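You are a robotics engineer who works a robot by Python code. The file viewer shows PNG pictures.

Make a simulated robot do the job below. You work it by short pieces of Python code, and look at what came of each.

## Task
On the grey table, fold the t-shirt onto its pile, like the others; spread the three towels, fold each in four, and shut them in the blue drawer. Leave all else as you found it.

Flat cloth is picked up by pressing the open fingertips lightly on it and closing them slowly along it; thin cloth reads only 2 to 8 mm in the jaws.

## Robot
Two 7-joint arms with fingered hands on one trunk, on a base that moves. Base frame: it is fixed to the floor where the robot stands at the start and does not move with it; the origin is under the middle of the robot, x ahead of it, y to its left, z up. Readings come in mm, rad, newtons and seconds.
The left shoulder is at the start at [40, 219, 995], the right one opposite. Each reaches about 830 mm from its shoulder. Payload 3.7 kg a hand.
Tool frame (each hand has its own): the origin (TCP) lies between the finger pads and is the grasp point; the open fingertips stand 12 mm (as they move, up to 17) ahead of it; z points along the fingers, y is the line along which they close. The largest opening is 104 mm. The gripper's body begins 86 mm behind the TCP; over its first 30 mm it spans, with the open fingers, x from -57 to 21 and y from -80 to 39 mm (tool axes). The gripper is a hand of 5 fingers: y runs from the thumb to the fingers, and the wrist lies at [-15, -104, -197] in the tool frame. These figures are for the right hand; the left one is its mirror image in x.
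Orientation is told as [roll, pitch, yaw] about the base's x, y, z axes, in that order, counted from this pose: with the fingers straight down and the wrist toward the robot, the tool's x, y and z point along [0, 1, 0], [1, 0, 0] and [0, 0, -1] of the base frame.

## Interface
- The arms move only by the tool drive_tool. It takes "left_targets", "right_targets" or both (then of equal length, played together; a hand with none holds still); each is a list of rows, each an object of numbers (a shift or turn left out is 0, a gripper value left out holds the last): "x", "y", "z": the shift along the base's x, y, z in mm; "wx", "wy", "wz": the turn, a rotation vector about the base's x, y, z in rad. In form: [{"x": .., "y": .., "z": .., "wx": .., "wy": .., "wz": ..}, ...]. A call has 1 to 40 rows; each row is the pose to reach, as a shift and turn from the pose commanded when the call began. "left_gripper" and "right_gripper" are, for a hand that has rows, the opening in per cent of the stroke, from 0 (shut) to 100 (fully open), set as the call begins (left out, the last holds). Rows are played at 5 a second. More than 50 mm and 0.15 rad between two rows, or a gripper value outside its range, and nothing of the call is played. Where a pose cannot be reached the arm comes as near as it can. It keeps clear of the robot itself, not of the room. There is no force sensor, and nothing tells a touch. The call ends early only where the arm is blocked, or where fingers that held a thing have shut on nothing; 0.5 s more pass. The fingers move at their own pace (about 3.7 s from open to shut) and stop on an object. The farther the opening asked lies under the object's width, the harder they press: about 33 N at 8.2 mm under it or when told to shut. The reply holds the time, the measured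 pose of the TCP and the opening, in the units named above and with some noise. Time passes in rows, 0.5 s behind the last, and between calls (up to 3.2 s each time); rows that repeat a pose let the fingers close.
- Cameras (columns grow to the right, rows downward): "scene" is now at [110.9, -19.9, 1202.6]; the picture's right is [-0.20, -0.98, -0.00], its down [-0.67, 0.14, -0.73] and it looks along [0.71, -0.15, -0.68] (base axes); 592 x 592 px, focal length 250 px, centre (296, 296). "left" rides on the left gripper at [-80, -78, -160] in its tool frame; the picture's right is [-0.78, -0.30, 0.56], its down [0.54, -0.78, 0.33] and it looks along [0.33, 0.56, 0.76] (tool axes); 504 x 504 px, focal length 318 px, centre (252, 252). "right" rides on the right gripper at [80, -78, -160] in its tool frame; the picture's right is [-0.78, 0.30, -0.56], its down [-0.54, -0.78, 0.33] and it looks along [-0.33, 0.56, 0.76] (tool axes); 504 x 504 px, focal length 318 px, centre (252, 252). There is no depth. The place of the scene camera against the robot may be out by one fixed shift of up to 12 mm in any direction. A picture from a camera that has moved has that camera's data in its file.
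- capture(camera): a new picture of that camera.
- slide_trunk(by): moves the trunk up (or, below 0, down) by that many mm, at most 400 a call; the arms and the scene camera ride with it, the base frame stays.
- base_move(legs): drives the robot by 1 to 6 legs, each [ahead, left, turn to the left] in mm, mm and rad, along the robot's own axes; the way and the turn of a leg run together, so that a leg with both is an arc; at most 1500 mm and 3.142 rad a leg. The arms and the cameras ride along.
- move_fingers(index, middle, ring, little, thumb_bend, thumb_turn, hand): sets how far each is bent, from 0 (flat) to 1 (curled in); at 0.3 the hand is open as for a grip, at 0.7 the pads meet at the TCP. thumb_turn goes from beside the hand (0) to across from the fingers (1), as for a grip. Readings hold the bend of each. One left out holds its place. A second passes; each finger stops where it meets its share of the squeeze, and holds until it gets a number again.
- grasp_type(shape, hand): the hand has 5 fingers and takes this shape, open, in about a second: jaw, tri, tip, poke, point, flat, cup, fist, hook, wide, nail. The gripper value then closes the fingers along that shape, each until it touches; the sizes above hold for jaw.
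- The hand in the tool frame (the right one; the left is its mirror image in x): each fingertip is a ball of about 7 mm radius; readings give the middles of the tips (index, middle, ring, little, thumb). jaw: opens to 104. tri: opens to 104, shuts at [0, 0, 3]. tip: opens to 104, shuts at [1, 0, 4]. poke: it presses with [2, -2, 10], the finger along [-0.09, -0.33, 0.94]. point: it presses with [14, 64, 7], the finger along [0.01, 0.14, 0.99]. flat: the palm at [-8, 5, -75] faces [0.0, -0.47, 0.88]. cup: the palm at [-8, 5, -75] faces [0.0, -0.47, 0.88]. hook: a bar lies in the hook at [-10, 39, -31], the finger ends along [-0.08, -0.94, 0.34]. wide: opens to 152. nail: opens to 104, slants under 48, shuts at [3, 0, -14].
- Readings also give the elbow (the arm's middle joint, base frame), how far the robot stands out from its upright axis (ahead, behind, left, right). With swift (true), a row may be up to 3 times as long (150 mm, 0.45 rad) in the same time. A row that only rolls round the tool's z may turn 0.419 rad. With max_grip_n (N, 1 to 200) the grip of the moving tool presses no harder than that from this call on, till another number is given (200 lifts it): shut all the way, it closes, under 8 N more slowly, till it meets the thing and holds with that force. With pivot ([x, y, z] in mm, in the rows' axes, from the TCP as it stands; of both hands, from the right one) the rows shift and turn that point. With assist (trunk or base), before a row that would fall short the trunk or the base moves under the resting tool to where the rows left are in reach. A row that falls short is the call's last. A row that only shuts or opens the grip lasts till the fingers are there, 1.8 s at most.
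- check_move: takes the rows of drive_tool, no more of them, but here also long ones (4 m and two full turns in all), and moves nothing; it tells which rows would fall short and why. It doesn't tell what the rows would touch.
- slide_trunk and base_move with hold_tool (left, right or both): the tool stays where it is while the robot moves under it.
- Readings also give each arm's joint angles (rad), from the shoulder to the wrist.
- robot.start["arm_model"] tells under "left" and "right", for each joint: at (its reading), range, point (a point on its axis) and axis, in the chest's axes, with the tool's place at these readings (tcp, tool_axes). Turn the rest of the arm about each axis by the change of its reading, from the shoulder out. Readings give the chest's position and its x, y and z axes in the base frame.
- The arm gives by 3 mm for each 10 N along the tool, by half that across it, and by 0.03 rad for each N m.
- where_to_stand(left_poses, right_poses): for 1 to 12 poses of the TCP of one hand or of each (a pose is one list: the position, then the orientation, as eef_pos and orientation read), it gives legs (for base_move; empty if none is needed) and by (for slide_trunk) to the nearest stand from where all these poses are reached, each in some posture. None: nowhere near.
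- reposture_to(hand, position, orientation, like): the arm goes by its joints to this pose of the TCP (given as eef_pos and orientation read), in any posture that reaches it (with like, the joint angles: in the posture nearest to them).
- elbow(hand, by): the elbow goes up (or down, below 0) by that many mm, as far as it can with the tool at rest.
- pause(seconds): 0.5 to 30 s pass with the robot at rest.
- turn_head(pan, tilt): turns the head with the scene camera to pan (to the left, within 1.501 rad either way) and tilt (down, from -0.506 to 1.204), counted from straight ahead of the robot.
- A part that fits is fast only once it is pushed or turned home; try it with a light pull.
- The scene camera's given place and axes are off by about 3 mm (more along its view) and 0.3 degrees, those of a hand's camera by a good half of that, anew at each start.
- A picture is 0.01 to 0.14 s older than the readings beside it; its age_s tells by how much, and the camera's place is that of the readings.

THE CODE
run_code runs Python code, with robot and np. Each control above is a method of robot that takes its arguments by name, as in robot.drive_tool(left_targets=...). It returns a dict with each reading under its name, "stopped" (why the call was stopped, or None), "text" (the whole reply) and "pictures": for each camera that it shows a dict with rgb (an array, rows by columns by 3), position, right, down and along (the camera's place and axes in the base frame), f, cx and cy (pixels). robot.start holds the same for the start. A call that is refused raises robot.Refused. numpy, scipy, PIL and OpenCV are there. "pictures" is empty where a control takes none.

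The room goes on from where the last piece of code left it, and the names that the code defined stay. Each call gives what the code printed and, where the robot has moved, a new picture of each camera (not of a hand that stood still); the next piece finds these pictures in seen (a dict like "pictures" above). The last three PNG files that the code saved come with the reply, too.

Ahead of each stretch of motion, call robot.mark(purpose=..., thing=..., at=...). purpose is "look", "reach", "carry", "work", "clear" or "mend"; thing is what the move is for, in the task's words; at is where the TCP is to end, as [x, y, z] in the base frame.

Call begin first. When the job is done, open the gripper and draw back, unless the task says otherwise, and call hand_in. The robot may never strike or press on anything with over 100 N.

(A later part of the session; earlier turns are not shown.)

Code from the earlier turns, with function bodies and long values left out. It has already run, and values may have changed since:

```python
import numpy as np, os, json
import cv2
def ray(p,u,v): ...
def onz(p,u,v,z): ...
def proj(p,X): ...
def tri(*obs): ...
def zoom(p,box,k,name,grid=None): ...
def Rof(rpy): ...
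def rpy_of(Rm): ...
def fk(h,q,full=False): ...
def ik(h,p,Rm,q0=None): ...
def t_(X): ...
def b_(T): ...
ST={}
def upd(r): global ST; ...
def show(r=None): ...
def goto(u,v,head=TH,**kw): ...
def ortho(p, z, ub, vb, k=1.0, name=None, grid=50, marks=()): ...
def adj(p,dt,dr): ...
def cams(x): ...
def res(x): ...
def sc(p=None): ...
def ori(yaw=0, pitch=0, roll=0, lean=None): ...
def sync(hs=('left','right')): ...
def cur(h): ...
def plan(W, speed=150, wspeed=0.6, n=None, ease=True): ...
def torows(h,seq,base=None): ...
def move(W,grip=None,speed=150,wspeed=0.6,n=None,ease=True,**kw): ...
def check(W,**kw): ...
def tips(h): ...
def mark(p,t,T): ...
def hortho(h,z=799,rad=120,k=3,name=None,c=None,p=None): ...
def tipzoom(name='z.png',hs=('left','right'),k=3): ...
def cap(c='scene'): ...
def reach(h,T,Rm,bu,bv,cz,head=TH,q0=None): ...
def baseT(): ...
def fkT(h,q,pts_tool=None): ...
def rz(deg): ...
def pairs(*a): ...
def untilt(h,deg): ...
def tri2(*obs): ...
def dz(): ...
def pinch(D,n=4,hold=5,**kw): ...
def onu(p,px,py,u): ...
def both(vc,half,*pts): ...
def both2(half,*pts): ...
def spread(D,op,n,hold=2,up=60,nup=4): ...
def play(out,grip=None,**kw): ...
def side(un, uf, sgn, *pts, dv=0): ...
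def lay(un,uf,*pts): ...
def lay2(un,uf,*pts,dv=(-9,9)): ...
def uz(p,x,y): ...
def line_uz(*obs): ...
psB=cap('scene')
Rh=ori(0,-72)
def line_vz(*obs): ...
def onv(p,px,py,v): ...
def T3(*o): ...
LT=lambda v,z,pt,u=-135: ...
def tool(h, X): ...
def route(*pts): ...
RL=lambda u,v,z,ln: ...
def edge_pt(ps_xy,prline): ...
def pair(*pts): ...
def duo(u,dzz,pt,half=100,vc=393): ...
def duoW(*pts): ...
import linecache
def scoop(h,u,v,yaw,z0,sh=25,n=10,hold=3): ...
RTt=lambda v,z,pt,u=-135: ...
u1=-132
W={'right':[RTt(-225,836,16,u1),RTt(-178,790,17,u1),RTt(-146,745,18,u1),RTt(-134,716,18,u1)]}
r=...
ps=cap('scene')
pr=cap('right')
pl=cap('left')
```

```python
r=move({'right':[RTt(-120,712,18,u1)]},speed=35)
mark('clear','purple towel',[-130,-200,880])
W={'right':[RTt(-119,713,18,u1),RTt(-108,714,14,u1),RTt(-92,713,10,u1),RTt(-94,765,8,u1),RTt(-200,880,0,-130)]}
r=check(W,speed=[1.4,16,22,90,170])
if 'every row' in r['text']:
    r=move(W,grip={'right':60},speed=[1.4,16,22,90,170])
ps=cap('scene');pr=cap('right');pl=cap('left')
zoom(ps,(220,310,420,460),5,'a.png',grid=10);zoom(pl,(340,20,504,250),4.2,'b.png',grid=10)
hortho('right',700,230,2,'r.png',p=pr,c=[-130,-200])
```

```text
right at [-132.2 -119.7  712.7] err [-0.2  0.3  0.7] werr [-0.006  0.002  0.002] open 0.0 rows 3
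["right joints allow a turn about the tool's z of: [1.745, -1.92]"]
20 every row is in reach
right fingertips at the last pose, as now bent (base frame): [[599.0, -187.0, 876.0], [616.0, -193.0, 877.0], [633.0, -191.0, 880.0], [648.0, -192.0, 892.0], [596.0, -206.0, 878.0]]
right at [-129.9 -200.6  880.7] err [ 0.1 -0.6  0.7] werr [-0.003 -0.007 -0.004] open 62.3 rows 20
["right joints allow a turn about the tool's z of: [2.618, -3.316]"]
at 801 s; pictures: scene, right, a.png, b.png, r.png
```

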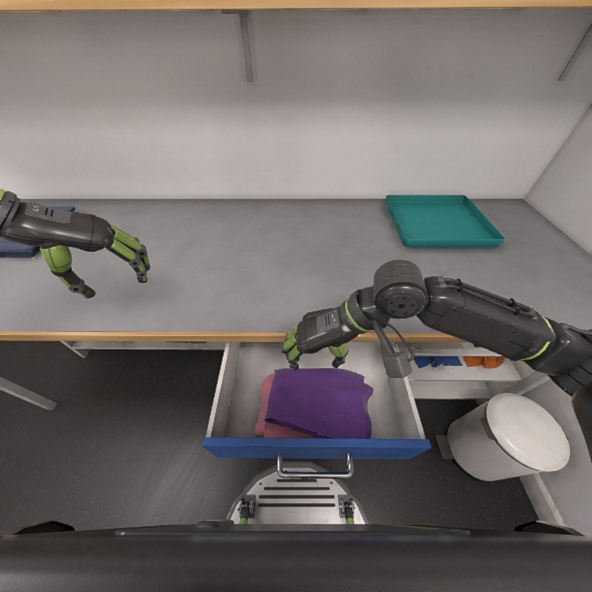

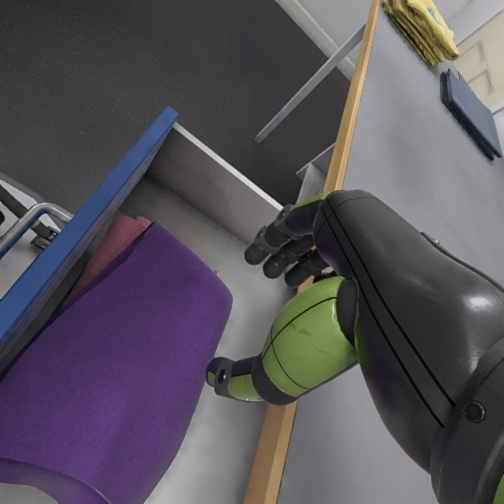

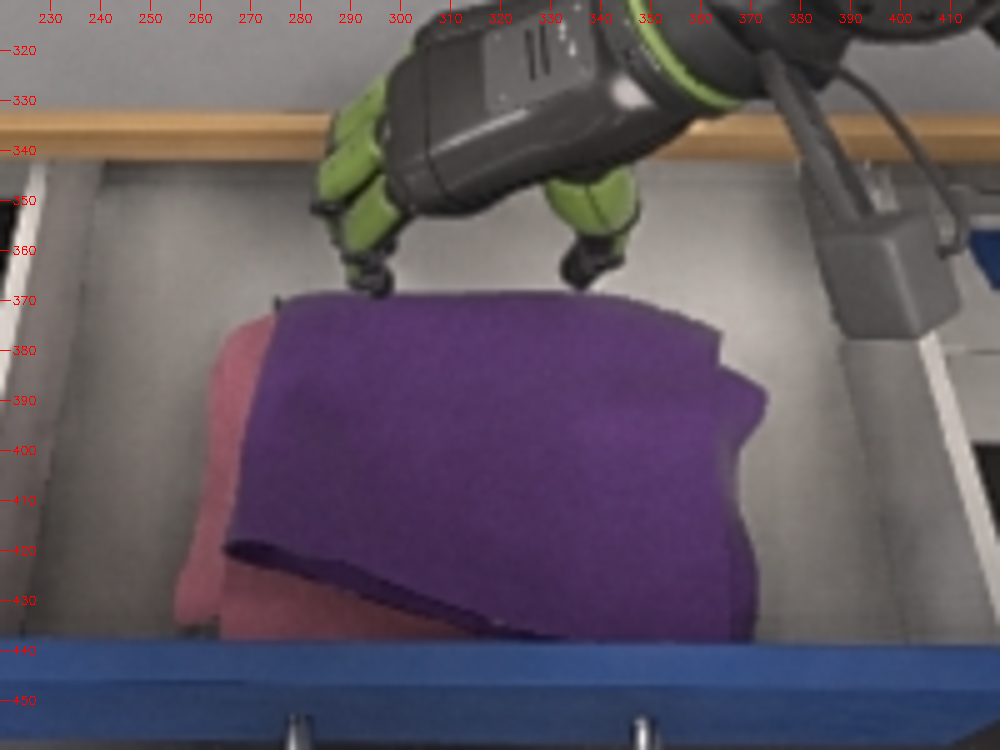

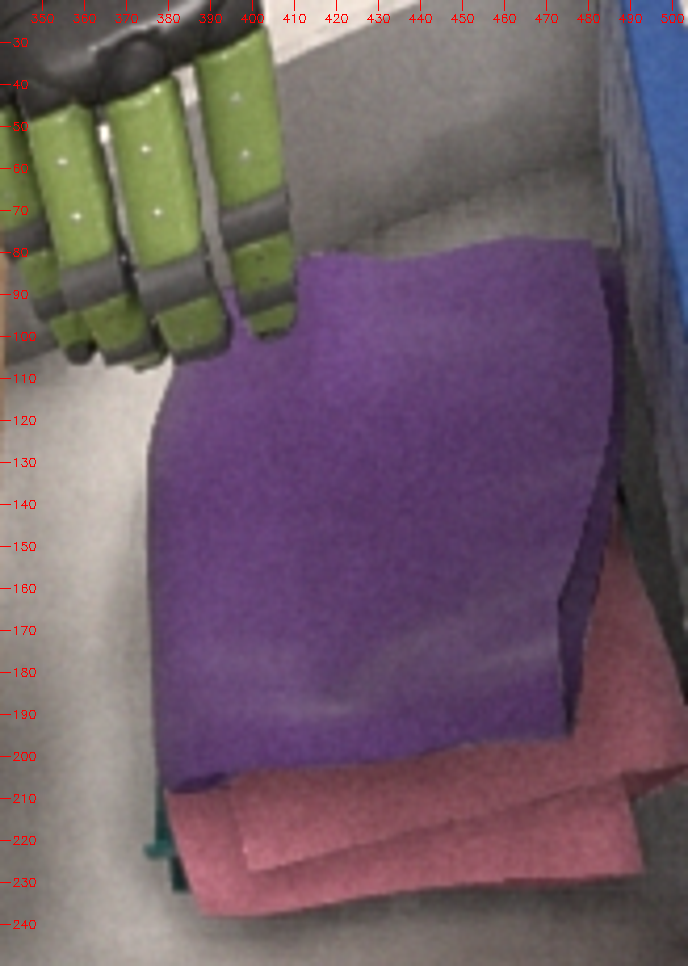

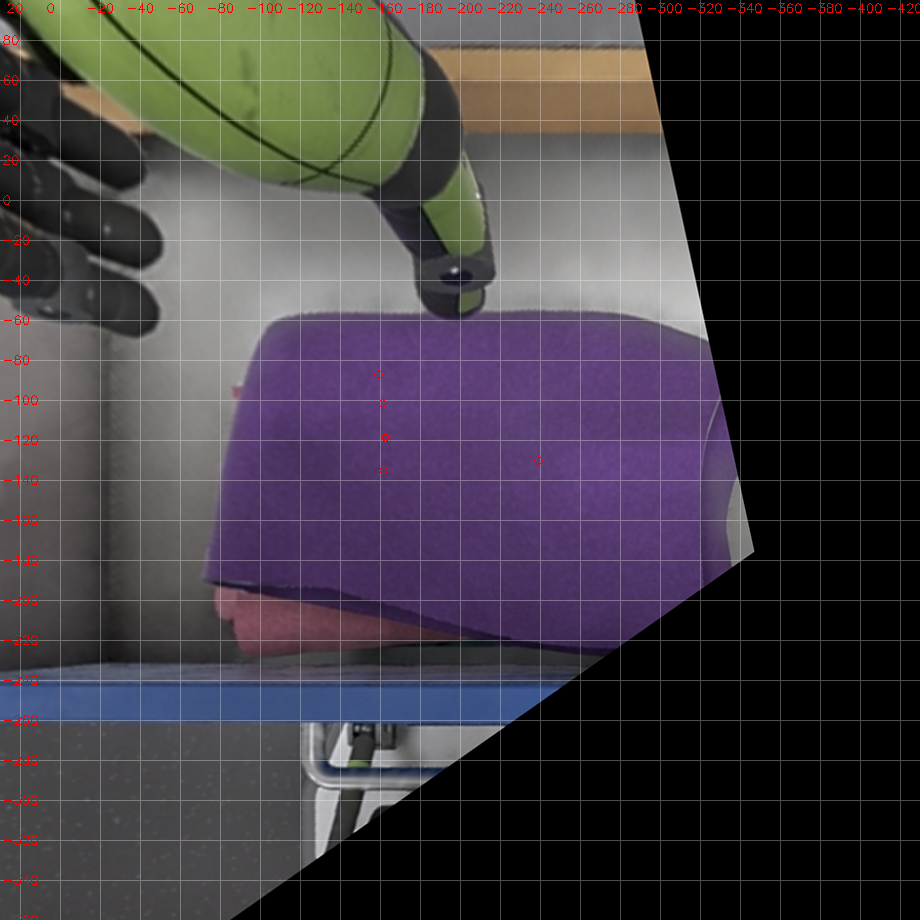

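```python
print('near-left',T3((ps,265,419),(pl,476,195),(pr,155,222)))
print('far-left',T3((ps,276,371),(pl,380,208)))
print('top layer far-right',T3((ps,364,376.5),(pr,138,503)))
for u in (-225,-215): print('near-right top corner',onu(pl,480,77,u))
# dense stereo of the top surface from scene+left+right by plane sweep
zs=np.arange(680,750,3);best=None
def G(p,z): return cv2.cvtColor(ortho(p,z,(-235,-45),(-360,-70),1.5,None,0),cv2.COLOR_RGB2GRAY).astype(np.float32)
ortho(pl,712,(-280,20),(-430,20),2,'a.png',50);ortho(ps,712,(-280,20),(-430,20),2,'b.png',50);ortho(pr,712,(-280,20),(-430,20),2,'c.png',50)
```

```text
near-left (array([-193.,  -89.,  725.]), [2.6, 4.0, 1.7])
far-left (array([ -67., -105.,  703.]), [0.2, 0.2])
top layer far-right (array([-110., -314.,  778.]), [3.6, 3.6])
near-right top corner [-225.         -303.27224234  709.94952798]
near-right top corner [-215.         -205.56269151  812.31727911]
at 801 s; pictures: a.png, b.png, c.png
```

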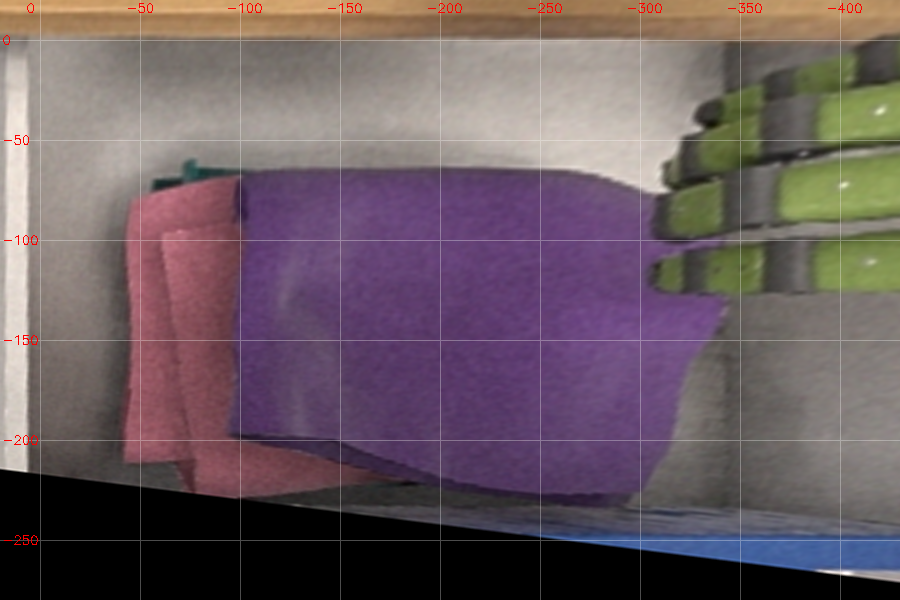

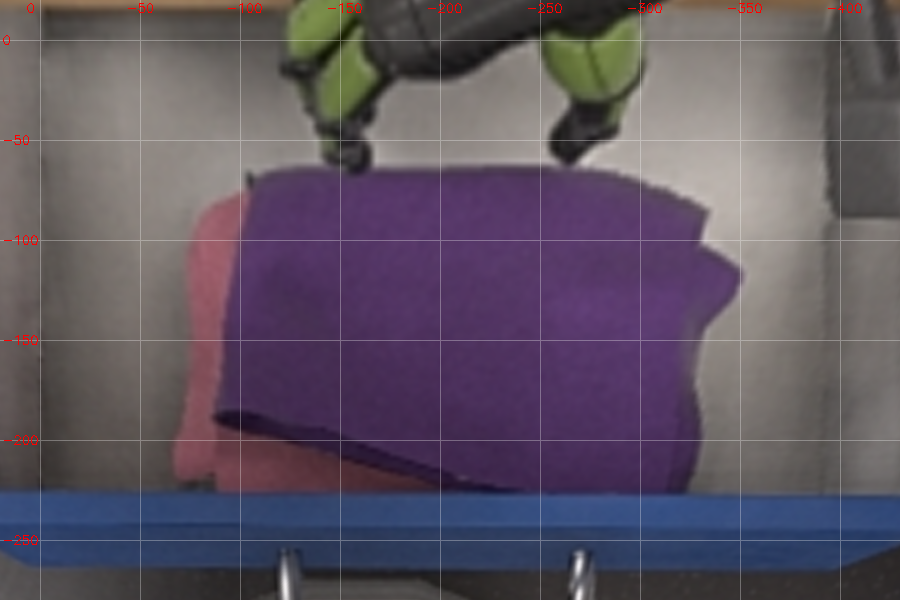

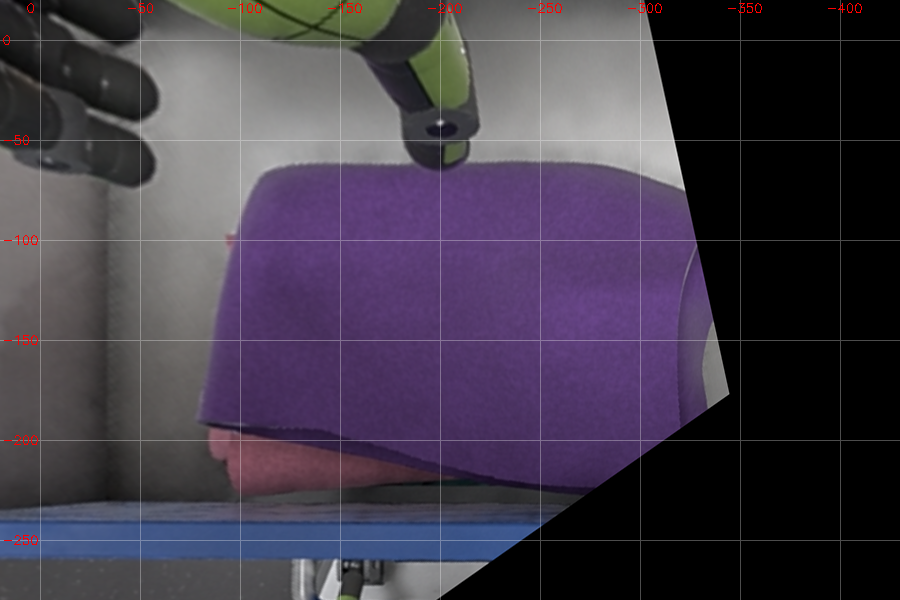

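```python
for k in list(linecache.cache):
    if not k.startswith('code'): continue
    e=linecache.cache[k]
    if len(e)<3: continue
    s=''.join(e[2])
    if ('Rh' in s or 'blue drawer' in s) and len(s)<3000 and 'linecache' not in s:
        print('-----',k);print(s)
print(baseT(),ST['right_joint angles'])
```

```text
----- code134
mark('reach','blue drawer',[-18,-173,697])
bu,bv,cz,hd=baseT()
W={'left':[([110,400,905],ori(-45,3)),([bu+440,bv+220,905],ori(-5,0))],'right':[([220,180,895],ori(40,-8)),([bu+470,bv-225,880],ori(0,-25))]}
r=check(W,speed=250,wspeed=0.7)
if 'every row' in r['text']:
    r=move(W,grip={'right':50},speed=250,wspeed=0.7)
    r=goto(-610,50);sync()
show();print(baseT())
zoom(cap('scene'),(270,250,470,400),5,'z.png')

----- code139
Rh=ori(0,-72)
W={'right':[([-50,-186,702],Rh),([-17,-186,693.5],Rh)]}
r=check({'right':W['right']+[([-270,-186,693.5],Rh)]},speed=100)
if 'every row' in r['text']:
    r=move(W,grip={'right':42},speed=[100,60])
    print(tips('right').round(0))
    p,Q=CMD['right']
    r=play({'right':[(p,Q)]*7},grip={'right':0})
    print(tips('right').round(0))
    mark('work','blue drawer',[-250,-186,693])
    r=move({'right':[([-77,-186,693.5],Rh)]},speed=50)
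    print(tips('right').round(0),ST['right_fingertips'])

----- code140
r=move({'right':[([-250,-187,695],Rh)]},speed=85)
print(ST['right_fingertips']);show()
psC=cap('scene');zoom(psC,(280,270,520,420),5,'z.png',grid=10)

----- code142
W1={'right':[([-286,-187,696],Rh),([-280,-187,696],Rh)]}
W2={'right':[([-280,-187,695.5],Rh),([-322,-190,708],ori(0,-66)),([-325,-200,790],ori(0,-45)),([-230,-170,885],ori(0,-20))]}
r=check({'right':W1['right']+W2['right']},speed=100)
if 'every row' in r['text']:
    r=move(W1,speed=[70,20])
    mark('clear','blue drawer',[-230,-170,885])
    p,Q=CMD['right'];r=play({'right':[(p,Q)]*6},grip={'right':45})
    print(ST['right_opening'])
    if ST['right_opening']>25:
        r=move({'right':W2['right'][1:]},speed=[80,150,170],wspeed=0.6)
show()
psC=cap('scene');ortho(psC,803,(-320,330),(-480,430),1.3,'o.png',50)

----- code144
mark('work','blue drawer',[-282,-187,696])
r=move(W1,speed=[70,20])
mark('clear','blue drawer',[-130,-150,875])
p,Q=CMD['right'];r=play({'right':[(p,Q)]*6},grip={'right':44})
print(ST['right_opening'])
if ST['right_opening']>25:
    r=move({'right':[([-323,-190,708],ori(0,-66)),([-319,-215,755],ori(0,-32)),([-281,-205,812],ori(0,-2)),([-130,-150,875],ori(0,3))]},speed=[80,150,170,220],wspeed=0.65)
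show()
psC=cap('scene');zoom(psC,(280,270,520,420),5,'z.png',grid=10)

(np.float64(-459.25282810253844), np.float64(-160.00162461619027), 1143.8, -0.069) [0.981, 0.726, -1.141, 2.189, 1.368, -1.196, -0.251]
at 801 s; pictures: none, as the robot has not moved
```

```python
bu,bv,cz,hd=baseT();du,dv=-615-bu,50-bv
W={'right':[([-278-du,-205-dv,835],ori(0,-2))]}
r=check(W,speed=170,wspeed=0.7)
if 'every row' in r['text']:
    mark('reach','blue drawer',[-281,-187,696])
    r=move(W,grip={'right':42},speed=170,wspeed=0.7)
    r=goto(-615,50);sync()
show();print(baseT())
ps=cap('scene');pr=cap('right');pl=cap('left')
zoom(ps,(280,270,520,440),4.5,'a.png',grid=10)
ortho(ps,700,(-340,0),(-450,50),2,'b.png',50);ortho(pr,700,(-340,0),(-450,50),2,'c.png',50)
```

```text
14 right hand would fall short: row 10, 11, 12, 13, 14 (row 10: joint 4 at its end (1 is at the shoulder); short by 9.0 mm and 0.07 rad; the last pose is in reach with the trunk moved by 50.0 mm; with assist the robot looks for a place from which the rows are in reach)
right fingertips at the last pose, as now bent (base frame): [[636.0, -402.0, 833.0], [634.0, -418.0, 833.0], [633.0, -435.0, 837.0], [633.0, -450.0, 849.0], [558.0, -401.0, 831.0]]
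t 800.6 stopped None base [279.8, -124.2, -0.069] chest z 1143.8
left T [ -70.3  132.7 1039.7] rpy [-0.004, -0.004, -1.156] open 63.4 jaw q [1.183, 1.374, -0.81, 1.976, 1.953, -1.37, -0.464] elb [-344.  366. 1128.]
right T [-129.9 -200.6  880.7] rpy [-0.007, 0.003, 1.49] open 62.3 jaw q [0.981, 0.726, -1.141, 2.189, 1.368, -1.196, -0.251] elb [-204. -577. 1013.]
(np.float64(-459.25282810253844), np.float64(-160.00162461619027), 1143.8, -0.069)
at 801 s; pictures: scene, a.png, b.png, c.png
```

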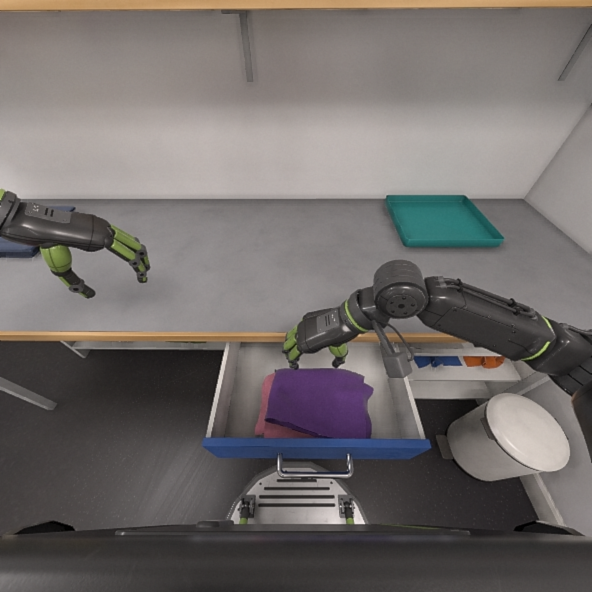

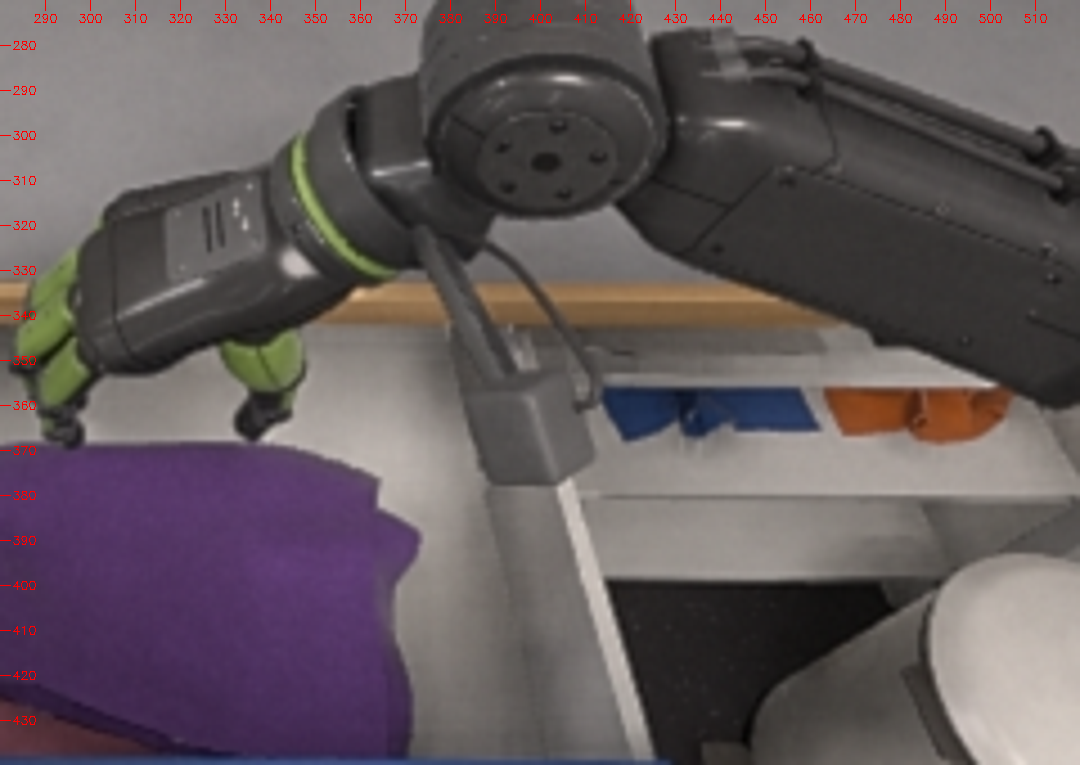

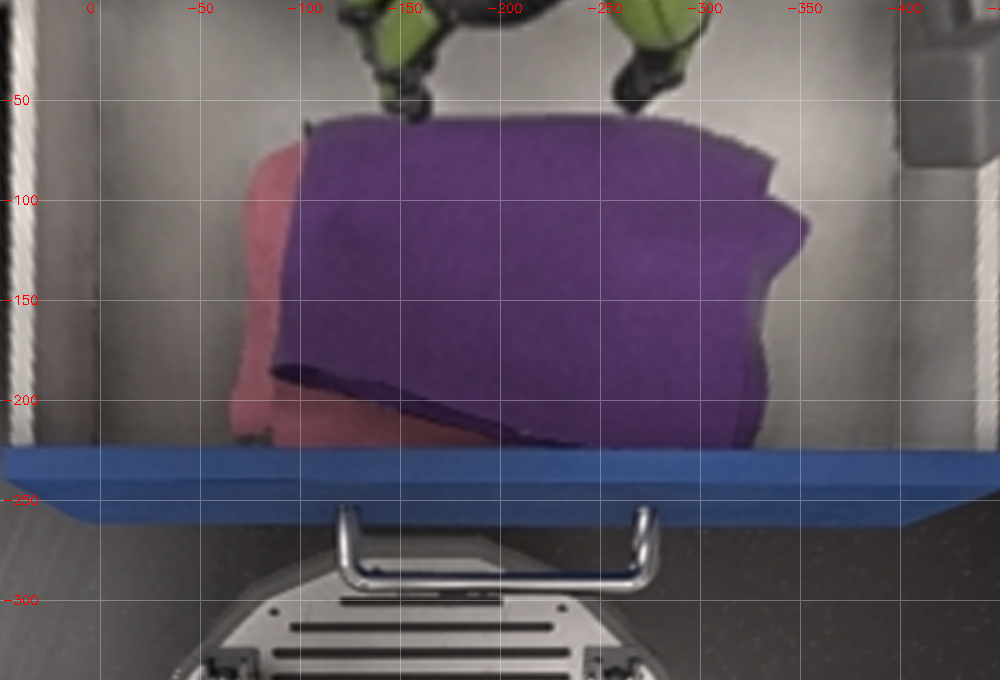

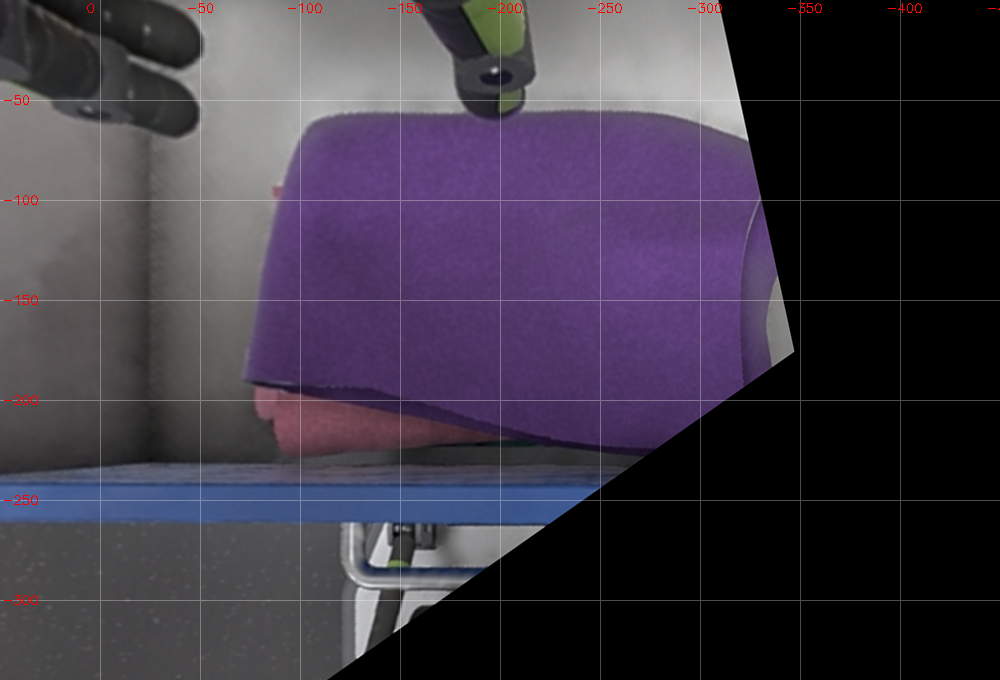

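```python
mark('reach','blue drawer',[-281,-187,696])
r=goto(-617,50);sync()
show();print(baseT())
ps=cap('scene');pr=cap('right');pl=cap('left')
ortho(ps,700,(-340,0),(-450,50),2,'b.png',50)
WH={'right':[([-272,-110,850],ori(45,-4)),([-288,-200,806],ori(5,-10)),([-319,-212,755],ori(0,-34)),([-324,-190,708],ori(0,-66))]}
r=check({'right':WH['right']+[([-281,-187,696],Rh),([-15,-187,694],Rh)]},speed=150)
```

```text
t 802.9 stopped None base [140.0, 95.2, -0.076] chest z 1144.0
left T [-227.   344.3 1039.6] rpy [-0.003, -0.003, -1.163] open 63.6 jaw q [1.183, 1.375, -0.81, 1.977, 1.953, -1.368, -0.464] elb [-500.  577. 1129.]
right T [-288.4   11.5  880.8] rpy [-0.002, 0.003, 1.485] open 62.3 jaw q [0.981, 0.724, -1.141, 2.187, 1.372, -1.196, -0.253] elb [-365. -366. 1013.]
(np.float64(-615.5157067867096), np.float64(47.99431944363024), 1144.0, -0.076)
31 every row is in reach
right fingertips at the last pose, as now bent (base frame): [[737.0, -182.0, 730.0], [735.0, -198.0, 729.0], [731.0, -215.0, 731.0], [719.0, -229.0, 736.0], [712.0, -185.0, 656.0]]
at 803 s; pictures: scene, right, left, b.png
```

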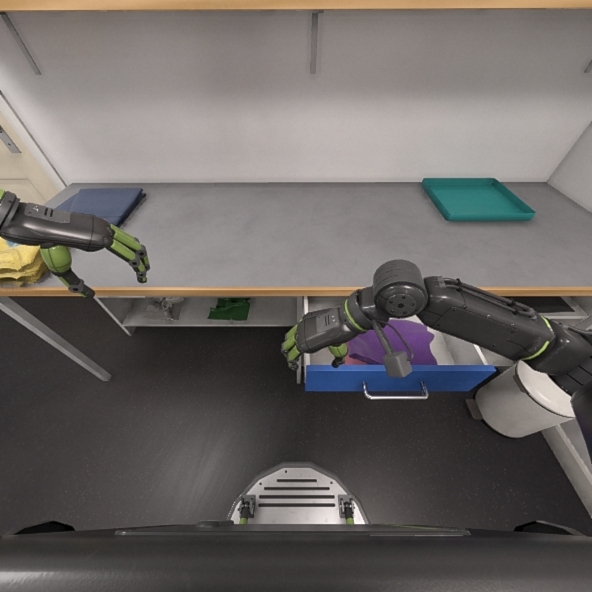

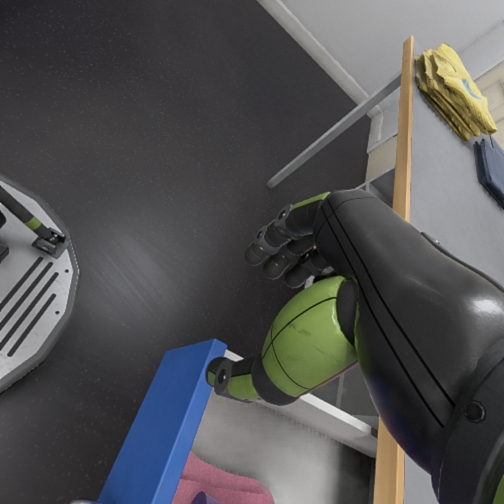

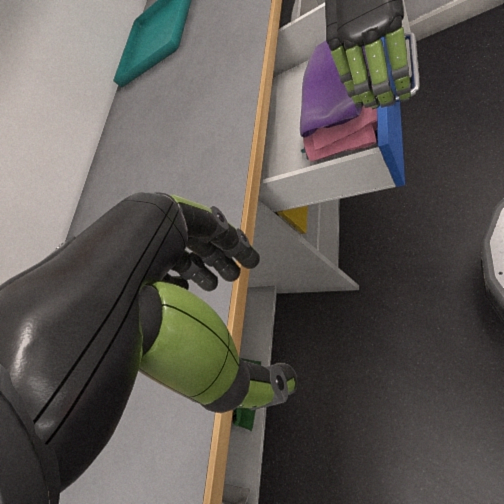

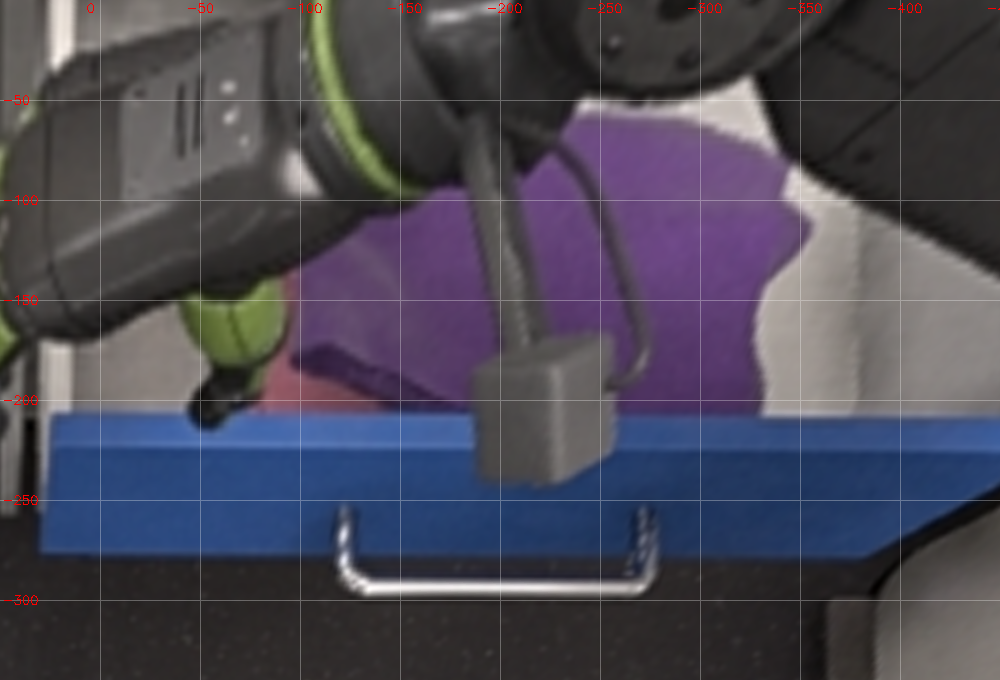

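```python
r=move({'right':WH['right']+[([-284,-187,696],Rh)]},grip={'right':42},speed=[170,170,150,130,70],wspeed=0.65)
print(tips('right').round(0))
zoom(cap('right'),(100,130,420,450),2.6,'a.png')
mark('work','blue drawer',[-6,-187,695])
r=move({'right':[([-262,-187,696],Rh),([-45,-187,695],Rh)]},speed=[40,90])
print(tips('right').round(0),ST['right_fingertips'])
ps=cap('scene');zoom(ps,(280,250,520,420),4.5,'b.png',grid=10)
```

```text
right at [-284.2 -187.7  696.1] err [-0.2 -0.7  0.1] werr [ 0.001 -0.001  0.002] open 44.4 rows 24
["right joints allow a turn about the tool's z of: [0.873, -1.92]"]
[[-272. -182.  722.]
 [-273. -198.  723.]
 [-274. -216.  724.]
 [-286. -229.  730.]
 [-290. -188.  667.]]
right at [ -50.  -188.5  694.4] err [-5.  -1.5 -0.6] werr [-0.002 -0.007  0.004] open 43.1 rows 15
["right joints allow a turn about the tool's z of: [0.524, -4.887]"]
[[ -38. -183.  720.]
 [ -37. -200.  723.]
 [ -40. -217.  723.]
 [ -52. -230.  728.]
 [ -56. -189.  665.]] [[5.8, 28.4, 3.9], [-11.8, 31.0, 3.5], [-28.2, 30.0, 0.6], [-41.5, 31.7, -12.1], [-0.2, -29.5, 3.4]]
at 812 s; pictures: scene, right, a.png, b.png
```

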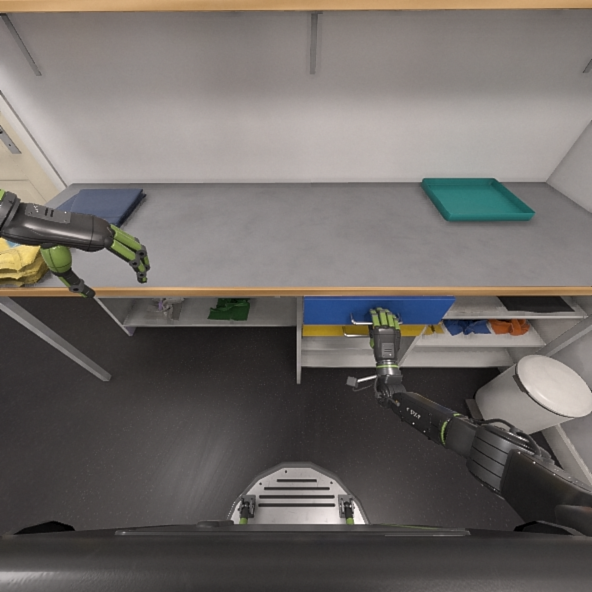

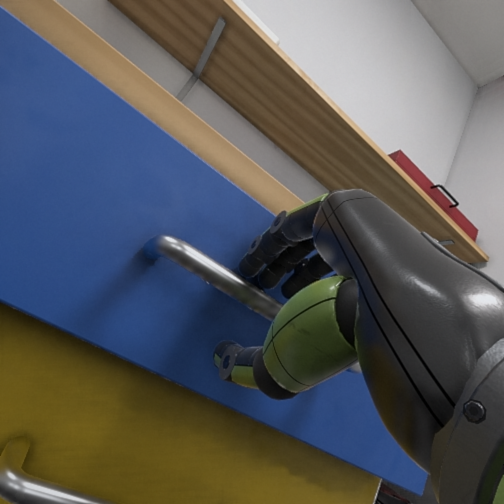

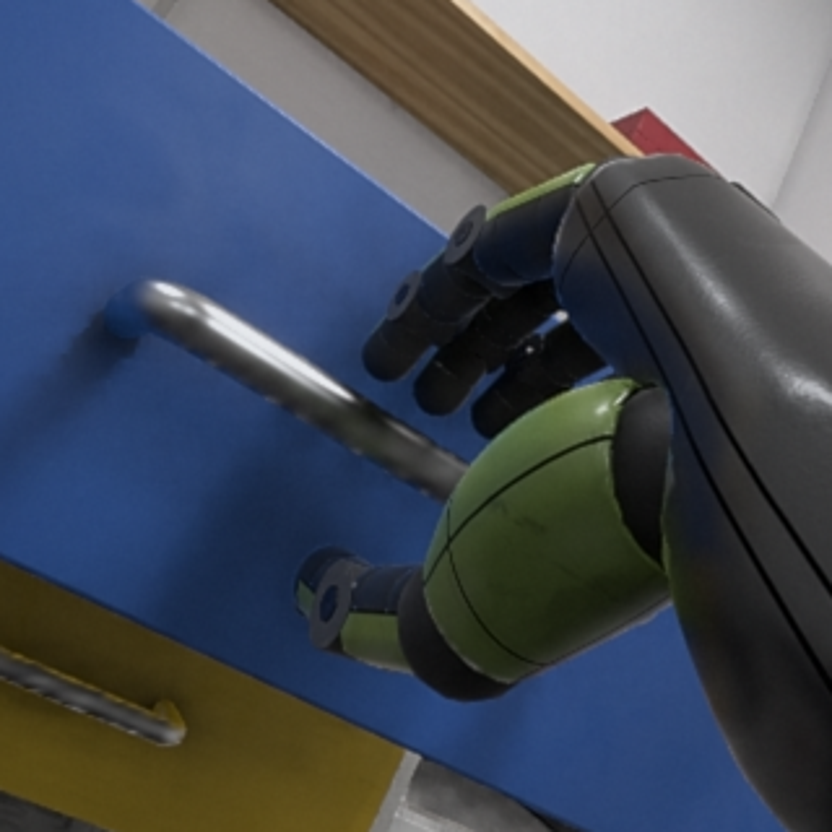

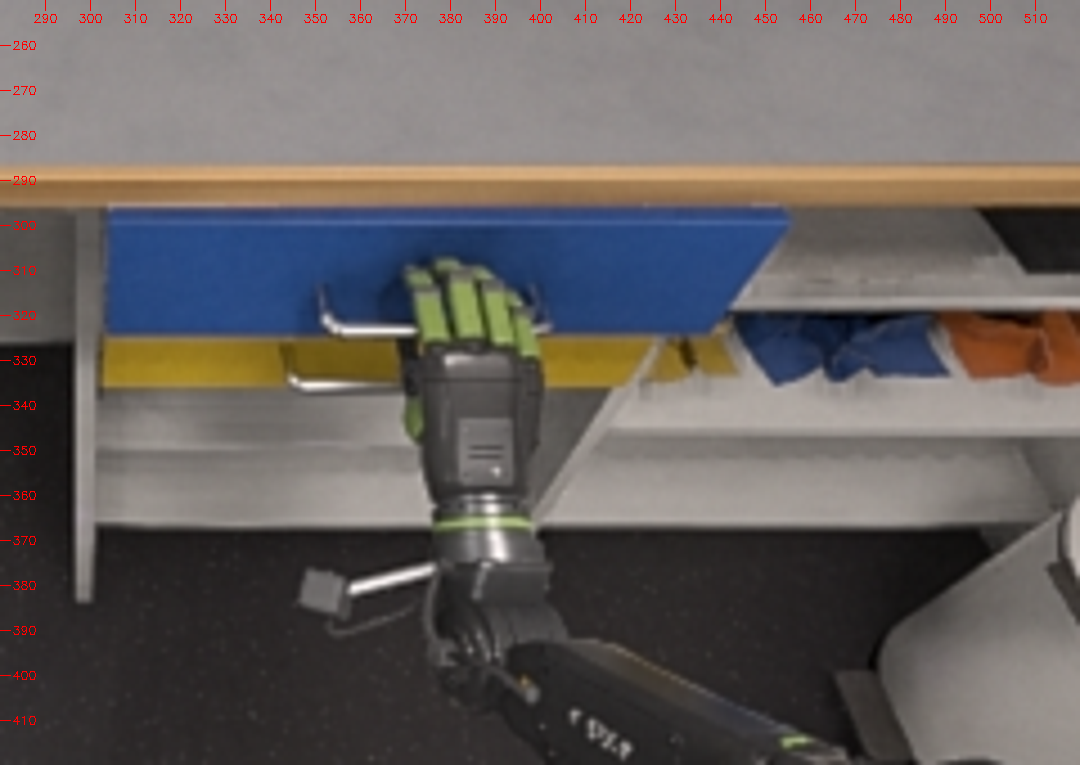

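```python
r=move({'right':[([-14,-187,694],Rh),([0,-187,694],Rh)]},speed=[45,20])
print(tips('right').round(1),ST['right_fingertips'])
ps=cap('scene');zoom(ps,(280,270,480,390),5,'b.png',grid=10)
zoom(psB,(280,270,480,390),5,'a.png',grid=10);print(t_(psB['position']),t_(ps['position']))
```

```text
right at [  -8.  -188.8  693.9] err [-8.  -1.8 -0.1] werr [-0.002 -0.012  0.005] open 44.2 rows 7
["right joints allow a turn about the tool's z of: [0.0, -4.887]"]
[[   4.1 -182.9  719.8]
 [   4.6 -200.   720.9]
 [   1.6 -216.9  722.4]
 [  -9.9 -230.2  727.9]
 [ -13.5 -189.1  664.7]] [[5.8, 28.4, 3.9], [-11.3, 29.5, 4.0], [-28.2, 30.0, 0.6], [-41.5, 31.7, -12.1], [-0.2, -29.5, 3.4]]
[-505.89587953   50.65588754 1334.25076432] [-514.36286689   51.19456778 1332.25076432]
at 813 s; pictures: scene, right, b.png, a.png
```

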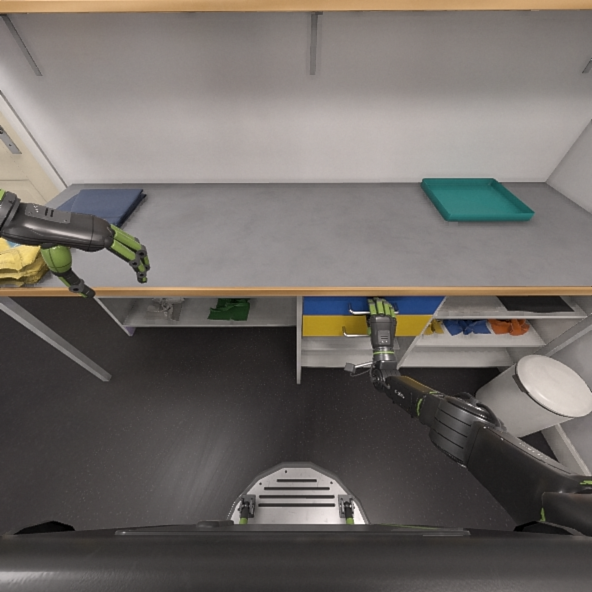

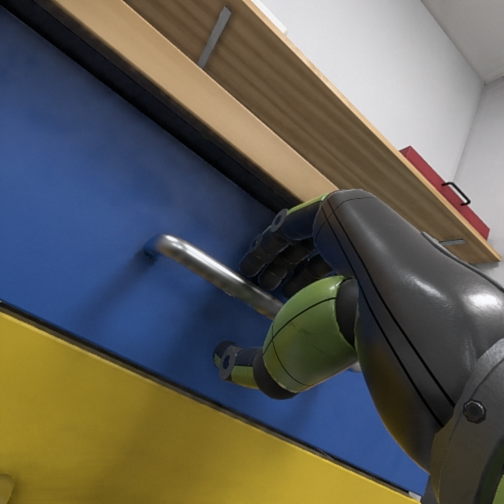

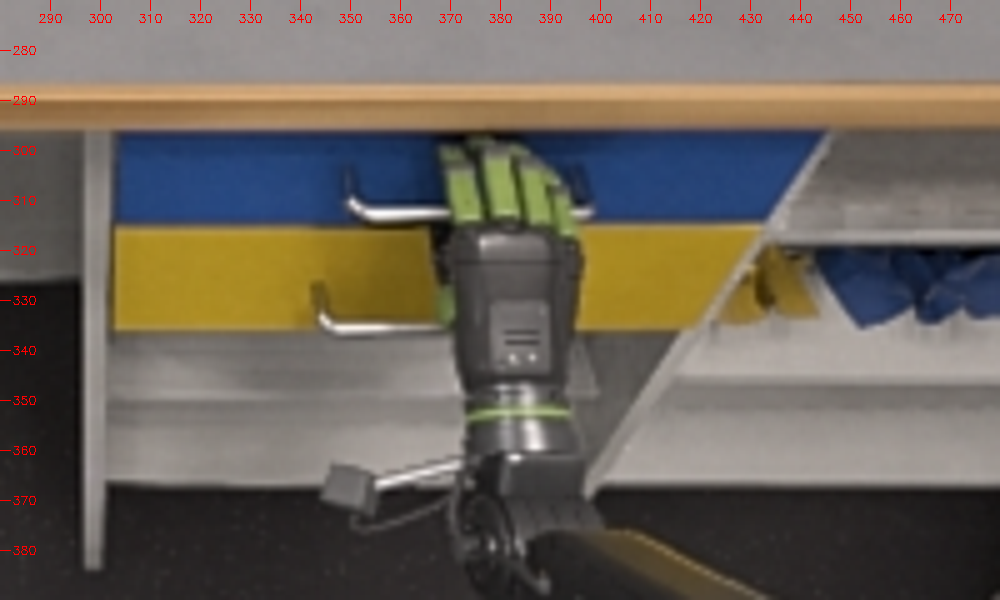

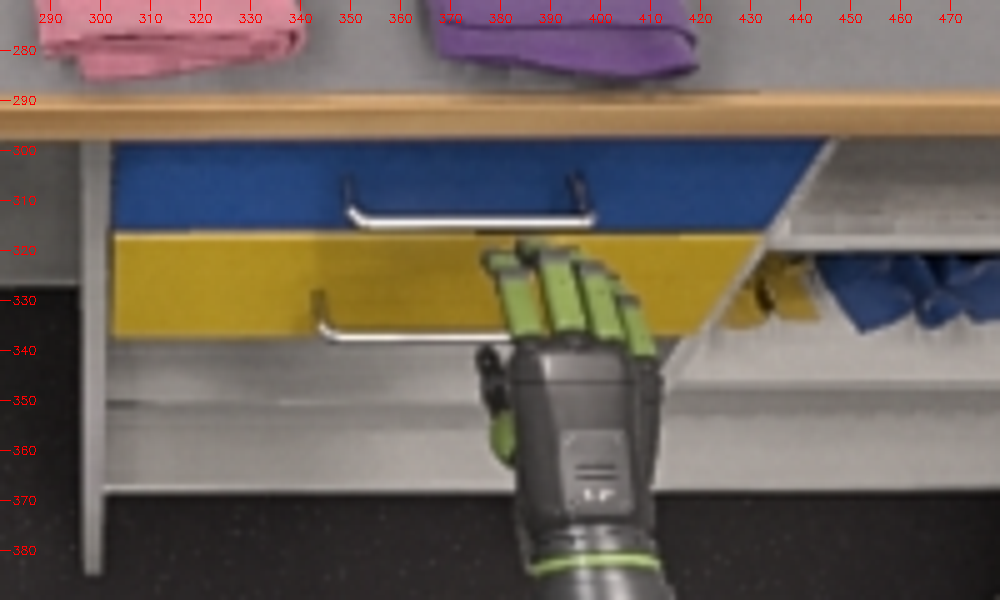

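```python
mark('clear','blue drawer',[-200,-195,740])
r=move({'right':[([-75,-187,697],Rh)]},speed=90)
r=move({'right':[([-200,-195,740],ori(0,-58))]},grip={'right':100},speed=110)
show()
ps=cap('scene');zoom(ps,(280,270,480,390),5,'b.png',grid=10)
zoom(ps,(0,170,200,310),5,'a.png')
```

```text
right at [ -74.8 -187.6  696.5] err [ 0.2 -0.6 -0.5] werr [-0.003  0.002  0.002] open 44.2 rows 5
["right joints allow a turn about the tool's z of: [0.698, -4.712]"]
right at [-201.1 -195.9  740. ] err [-1.1 -0.9  0. ] werr [ 0.001 -0.004  0.001] open 96.6 rows 7
["right joints allow a turn about the tool's z of: [3.316, -1.571]"]
t 816.8 stopped None base [140.0, 95.3, -0.076] chest z 1144.3
left T [-227.4  343.2 1040.1] rpy [-0.003, -0.003, -1.163] open 63.6 jaw q [1.182, 1.375, -0.81, 1.977, 1.953, -1.368, -0.466] elb [-499.  577. 1129.]
right T [-201.1 -195.9  740. ] rpy [0.001, -1.016, -0.077] open 96.6 jaw q [-0.014, 0.869, -1.038, 1.759, -1.557, -1.11, 2.271] elb [-570. -400.  927.]
at 818 s; pictures: scene, right, b.png, a.png
```

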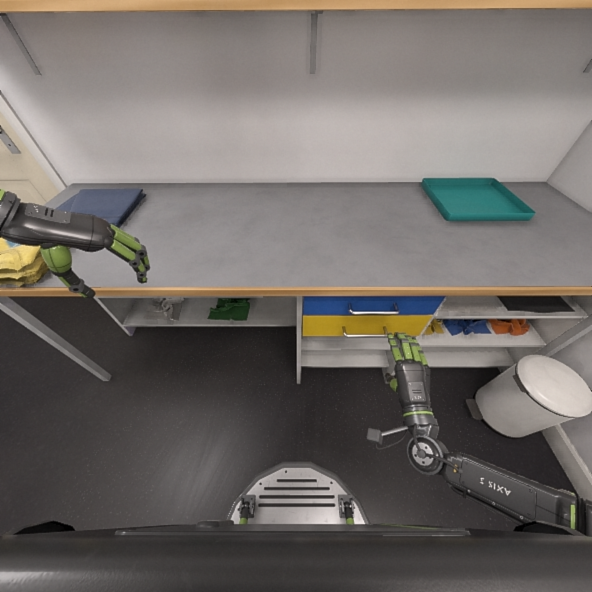

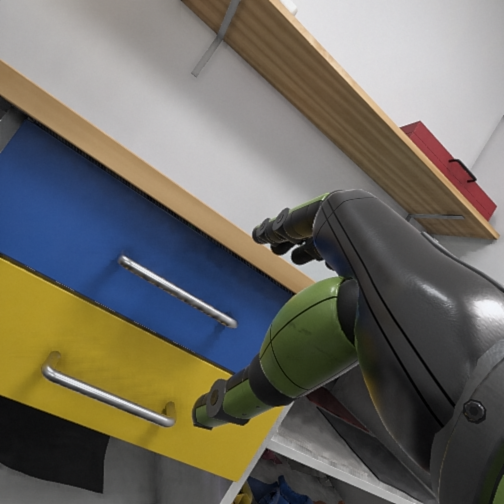

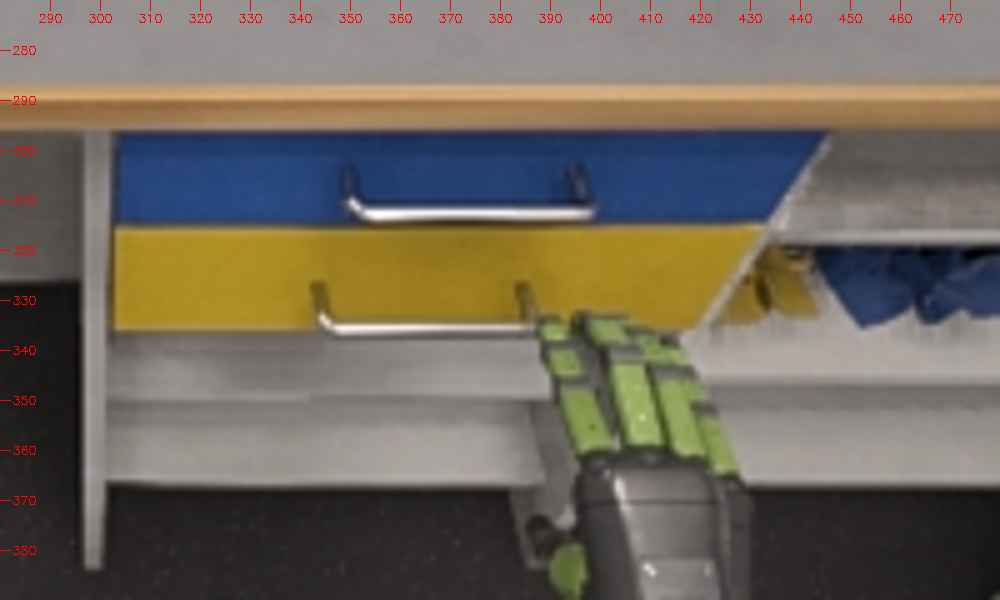

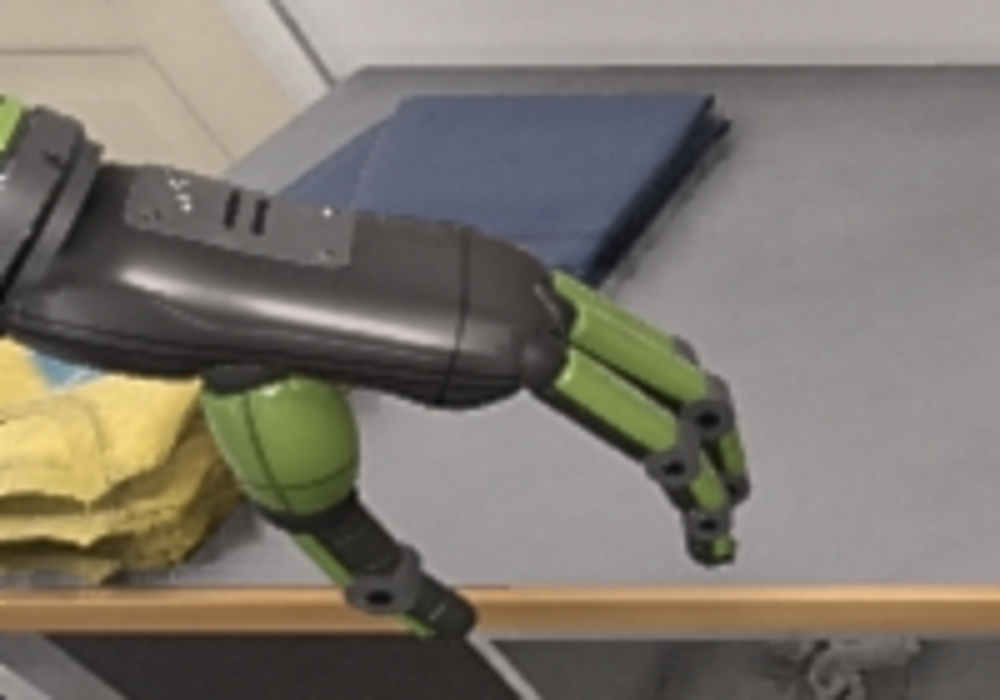

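Request:
hand_in()

```text
Handed in.
```

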